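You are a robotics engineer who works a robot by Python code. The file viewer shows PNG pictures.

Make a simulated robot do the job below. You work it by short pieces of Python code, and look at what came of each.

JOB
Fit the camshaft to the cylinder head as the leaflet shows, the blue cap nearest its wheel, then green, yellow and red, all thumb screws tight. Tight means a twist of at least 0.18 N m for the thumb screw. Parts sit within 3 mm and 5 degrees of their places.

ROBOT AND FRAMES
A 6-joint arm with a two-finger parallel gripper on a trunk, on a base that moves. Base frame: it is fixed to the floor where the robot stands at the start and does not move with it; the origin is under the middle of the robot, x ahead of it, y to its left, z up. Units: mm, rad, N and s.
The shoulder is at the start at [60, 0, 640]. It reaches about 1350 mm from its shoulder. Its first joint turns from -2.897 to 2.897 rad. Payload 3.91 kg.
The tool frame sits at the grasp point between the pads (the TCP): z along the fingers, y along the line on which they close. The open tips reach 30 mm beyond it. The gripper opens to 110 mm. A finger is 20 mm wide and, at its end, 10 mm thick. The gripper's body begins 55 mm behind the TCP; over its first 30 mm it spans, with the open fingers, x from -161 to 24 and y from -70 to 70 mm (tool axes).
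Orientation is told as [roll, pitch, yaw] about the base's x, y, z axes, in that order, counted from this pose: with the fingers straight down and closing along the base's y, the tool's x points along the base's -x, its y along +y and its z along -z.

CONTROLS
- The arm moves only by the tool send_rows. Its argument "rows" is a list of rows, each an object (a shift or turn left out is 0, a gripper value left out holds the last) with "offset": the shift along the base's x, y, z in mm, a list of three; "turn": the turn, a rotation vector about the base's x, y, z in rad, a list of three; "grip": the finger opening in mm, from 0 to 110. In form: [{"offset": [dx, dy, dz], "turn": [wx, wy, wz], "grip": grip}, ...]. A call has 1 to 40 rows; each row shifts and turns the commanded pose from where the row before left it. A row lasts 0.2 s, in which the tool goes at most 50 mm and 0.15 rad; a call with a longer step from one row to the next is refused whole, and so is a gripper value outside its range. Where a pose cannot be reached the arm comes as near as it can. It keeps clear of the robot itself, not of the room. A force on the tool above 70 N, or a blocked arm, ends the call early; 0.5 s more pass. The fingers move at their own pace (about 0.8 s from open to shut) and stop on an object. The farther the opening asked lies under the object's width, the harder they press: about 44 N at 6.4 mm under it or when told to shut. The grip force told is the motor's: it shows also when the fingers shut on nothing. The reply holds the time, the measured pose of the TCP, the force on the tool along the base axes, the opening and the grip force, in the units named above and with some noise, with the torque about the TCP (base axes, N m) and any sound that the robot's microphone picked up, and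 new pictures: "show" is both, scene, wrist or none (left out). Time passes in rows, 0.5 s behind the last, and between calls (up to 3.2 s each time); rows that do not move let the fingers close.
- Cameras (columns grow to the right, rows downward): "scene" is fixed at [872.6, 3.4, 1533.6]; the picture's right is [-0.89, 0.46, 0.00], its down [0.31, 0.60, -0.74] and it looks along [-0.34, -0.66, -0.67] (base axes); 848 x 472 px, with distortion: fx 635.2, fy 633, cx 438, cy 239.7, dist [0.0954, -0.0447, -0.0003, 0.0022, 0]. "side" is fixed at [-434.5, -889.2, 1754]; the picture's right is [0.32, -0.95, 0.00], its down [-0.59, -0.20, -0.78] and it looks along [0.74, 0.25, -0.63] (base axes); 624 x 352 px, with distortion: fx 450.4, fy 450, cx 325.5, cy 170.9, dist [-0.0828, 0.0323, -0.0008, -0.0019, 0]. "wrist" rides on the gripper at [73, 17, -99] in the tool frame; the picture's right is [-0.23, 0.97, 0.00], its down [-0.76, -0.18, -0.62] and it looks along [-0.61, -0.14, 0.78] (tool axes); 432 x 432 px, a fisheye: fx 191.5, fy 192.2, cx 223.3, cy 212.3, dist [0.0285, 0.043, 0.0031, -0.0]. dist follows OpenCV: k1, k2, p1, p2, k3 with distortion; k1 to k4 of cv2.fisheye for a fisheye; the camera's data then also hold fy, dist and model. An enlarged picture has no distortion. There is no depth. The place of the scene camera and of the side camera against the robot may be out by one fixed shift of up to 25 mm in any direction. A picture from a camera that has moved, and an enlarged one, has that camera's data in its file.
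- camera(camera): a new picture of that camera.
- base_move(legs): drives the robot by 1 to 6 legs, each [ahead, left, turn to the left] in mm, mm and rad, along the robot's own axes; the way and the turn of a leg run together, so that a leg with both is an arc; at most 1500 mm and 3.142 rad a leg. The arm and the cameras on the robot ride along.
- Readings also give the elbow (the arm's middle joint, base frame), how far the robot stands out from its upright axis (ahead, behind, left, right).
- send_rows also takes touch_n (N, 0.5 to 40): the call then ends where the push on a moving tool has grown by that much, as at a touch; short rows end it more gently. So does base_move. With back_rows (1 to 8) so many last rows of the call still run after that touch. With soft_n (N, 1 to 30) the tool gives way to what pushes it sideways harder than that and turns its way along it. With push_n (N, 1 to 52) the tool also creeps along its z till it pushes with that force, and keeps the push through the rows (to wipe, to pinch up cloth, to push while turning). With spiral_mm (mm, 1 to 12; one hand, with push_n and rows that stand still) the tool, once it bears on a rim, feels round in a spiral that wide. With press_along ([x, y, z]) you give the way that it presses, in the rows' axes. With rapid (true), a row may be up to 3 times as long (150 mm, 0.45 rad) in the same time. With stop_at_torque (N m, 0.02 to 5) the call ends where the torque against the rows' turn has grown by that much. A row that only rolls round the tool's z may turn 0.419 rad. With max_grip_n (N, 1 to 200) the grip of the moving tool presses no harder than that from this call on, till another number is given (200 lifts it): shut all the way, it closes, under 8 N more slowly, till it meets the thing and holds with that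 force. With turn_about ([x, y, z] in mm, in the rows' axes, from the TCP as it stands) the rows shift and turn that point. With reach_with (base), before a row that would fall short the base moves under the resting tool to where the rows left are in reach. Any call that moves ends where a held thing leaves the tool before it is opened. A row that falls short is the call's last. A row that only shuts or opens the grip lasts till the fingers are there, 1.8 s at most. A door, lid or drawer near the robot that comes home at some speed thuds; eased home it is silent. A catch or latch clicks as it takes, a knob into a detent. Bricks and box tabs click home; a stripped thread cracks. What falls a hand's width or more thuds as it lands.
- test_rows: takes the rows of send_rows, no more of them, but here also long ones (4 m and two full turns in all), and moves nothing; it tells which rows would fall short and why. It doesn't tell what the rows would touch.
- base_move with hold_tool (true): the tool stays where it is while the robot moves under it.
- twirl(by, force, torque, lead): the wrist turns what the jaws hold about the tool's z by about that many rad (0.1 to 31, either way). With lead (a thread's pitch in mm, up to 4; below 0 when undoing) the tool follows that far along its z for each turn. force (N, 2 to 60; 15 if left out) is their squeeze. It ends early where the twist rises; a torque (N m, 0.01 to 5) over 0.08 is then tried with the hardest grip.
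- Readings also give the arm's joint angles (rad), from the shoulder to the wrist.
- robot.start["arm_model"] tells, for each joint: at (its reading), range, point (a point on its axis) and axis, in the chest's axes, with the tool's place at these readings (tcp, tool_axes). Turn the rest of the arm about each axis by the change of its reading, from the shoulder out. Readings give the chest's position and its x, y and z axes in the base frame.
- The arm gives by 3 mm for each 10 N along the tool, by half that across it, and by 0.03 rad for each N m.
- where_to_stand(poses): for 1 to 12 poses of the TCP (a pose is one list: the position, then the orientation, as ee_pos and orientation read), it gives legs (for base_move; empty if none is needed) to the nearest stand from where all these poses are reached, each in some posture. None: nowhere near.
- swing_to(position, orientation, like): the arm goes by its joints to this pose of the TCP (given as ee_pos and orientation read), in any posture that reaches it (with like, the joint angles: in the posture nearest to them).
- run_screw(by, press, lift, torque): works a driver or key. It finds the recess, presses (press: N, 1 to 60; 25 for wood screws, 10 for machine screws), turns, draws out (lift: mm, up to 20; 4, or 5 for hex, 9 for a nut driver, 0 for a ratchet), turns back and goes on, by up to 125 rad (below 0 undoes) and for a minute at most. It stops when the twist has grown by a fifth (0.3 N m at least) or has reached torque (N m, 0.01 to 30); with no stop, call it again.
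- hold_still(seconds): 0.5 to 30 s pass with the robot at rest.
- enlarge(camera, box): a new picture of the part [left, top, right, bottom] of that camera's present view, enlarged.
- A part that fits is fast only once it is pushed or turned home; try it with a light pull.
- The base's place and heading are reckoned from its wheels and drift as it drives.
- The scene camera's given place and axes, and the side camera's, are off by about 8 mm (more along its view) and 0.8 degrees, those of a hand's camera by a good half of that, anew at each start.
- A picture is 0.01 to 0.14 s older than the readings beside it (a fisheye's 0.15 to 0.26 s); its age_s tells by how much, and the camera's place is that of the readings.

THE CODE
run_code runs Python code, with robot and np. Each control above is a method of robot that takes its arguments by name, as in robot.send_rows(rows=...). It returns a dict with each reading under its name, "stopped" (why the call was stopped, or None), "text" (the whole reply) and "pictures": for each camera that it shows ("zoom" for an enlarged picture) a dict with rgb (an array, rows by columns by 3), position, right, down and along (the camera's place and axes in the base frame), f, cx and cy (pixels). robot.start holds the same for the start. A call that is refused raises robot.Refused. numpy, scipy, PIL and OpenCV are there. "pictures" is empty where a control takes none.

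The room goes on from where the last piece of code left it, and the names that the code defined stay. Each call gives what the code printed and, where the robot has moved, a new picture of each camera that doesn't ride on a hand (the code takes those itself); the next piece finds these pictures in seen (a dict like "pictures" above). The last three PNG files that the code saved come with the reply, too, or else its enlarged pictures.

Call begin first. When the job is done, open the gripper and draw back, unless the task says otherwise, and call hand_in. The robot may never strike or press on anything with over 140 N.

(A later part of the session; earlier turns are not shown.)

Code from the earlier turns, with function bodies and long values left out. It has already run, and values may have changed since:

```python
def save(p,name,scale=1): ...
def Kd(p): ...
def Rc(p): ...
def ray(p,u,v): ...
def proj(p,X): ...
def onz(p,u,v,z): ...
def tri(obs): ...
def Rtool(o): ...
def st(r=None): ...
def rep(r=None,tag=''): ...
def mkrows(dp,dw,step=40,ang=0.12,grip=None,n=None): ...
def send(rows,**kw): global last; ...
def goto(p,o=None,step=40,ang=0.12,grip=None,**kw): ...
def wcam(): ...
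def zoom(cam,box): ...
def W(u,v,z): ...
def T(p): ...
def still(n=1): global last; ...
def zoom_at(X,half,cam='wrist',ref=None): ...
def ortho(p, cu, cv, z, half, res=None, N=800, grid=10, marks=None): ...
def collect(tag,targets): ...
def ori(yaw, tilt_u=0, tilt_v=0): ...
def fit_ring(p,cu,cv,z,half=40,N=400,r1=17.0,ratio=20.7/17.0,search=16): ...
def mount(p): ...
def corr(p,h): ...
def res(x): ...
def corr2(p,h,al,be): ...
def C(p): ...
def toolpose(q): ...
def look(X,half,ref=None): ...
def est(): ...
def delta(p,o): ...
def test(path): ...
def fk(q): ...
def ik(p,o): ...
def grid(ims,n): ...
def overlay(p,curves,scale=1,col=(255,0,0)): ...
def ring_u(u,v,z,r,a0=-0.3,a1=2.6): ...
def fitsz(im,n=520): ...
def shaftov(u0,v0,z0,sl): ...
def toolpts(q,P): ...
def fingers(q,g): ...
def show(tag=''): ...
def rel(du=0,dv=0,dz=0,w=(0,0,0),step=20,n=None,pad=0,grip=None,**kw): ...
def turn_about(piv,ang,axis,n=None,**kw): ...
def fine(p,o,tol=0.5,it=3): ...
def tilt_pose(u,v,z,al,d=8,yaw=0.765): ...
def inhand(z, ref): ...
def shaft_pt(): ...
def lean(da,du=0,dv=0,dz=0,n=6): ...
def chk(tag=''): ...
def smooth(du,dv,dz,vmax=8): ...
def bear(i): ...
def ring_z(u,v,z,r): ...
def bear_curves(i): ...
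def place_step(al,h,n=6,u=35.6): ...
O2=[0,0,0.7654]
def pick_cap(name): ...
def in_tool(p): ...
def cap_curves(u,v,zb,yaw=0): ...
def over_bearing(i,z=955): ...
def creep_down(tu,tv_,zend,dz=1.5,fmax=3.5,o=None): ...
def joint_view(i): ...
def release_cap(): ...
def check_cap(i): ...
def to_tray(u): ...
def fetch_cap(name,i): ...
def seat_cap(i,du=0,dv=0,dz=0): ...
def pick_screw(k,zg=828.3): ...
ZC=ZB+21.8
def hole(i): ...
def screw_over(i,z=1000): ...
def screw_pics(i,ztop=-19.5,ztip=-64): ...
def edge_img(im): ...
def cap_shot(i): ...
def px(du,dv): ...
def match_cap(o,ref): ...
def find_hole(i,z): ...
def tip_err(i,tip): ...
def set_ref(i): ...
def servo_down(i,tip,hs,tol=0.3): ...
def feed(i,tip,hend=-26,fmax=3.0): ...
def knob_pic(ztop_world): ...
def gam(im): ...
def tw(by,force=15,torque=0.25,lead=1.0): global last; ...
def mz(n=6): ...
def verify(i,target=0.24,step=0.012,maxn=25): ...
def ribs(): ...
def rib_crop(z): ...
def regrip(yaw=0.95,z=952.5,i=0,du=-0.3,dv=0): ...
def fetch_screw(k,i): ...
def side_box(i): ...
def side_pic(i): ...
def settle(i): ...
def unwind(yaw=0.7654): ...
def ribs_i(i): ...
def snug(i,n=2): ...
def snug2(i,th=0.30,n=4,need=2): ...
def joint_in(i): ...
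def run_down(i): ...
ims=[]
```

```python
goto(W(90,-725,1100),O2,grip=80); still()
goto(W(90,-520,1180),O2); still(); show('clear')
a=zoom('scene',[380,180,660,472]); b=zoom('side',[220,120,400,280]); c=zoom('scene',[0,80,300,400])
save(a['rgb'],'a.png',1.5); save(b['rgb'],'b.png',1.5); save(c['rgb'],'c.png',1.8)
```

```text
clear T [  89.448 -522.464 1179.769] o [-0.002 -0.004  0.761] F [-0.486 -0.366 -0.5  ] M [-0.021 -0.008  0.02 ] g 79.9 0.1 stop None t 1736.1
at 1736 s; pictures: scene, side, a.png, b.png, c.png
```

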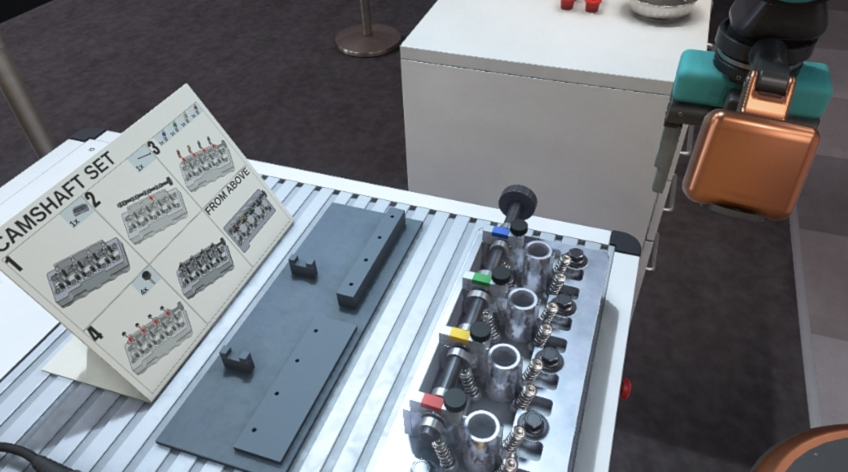

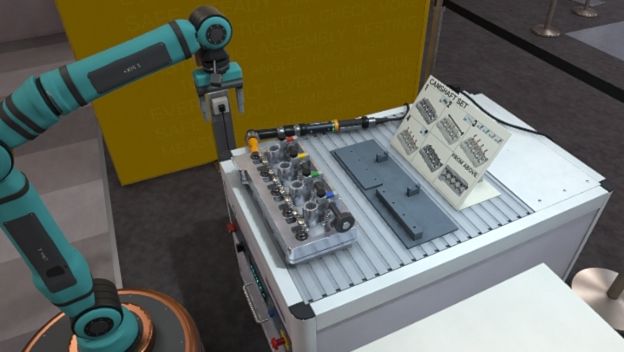

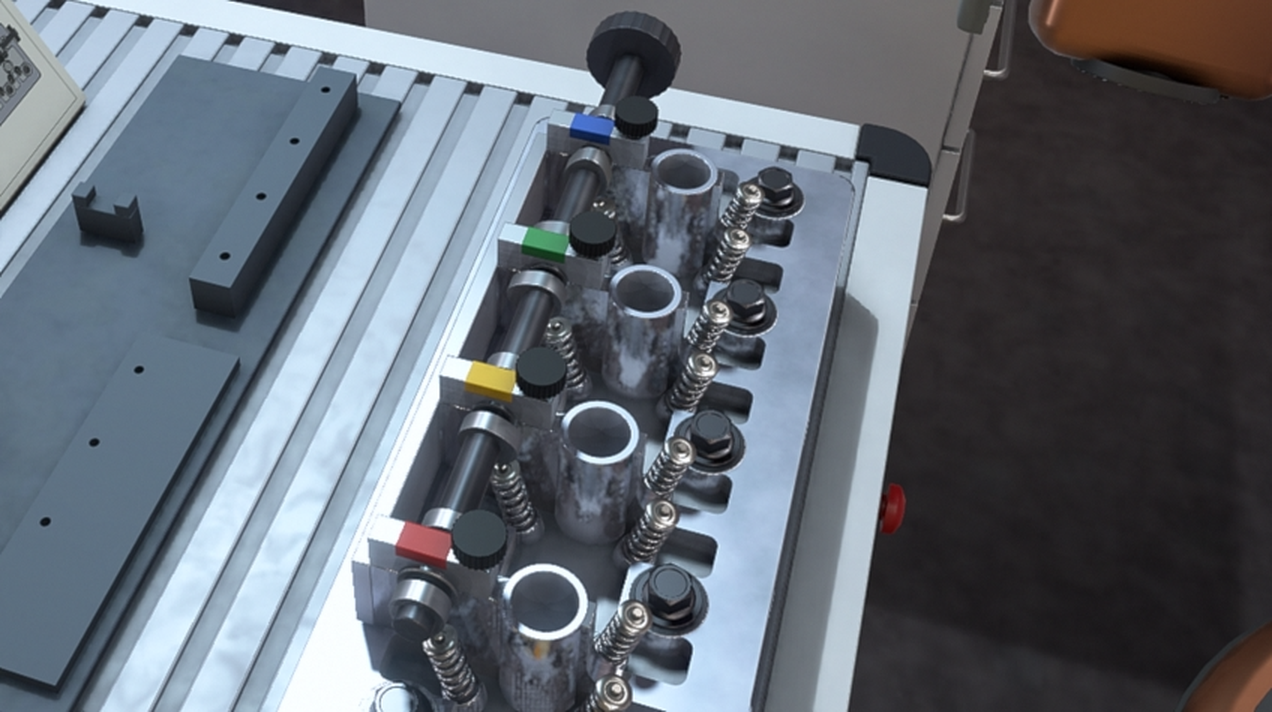

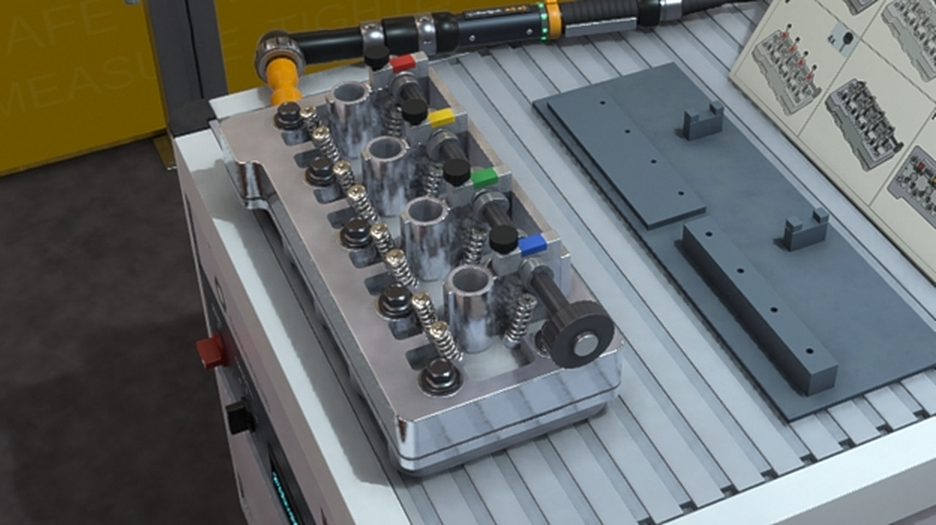

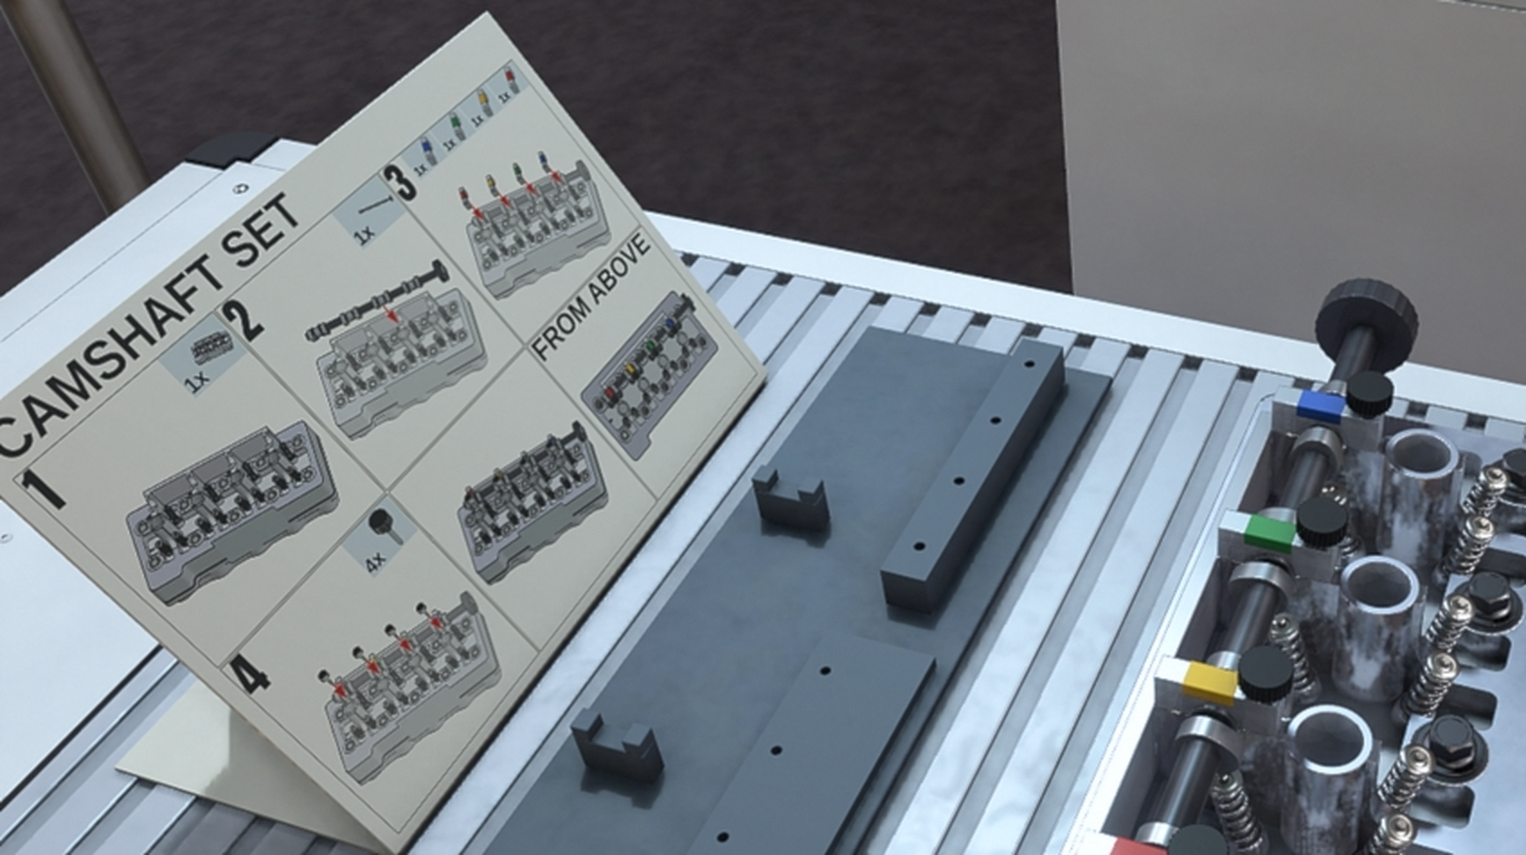

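Request:
hand_in()

```text
Handed in.
```

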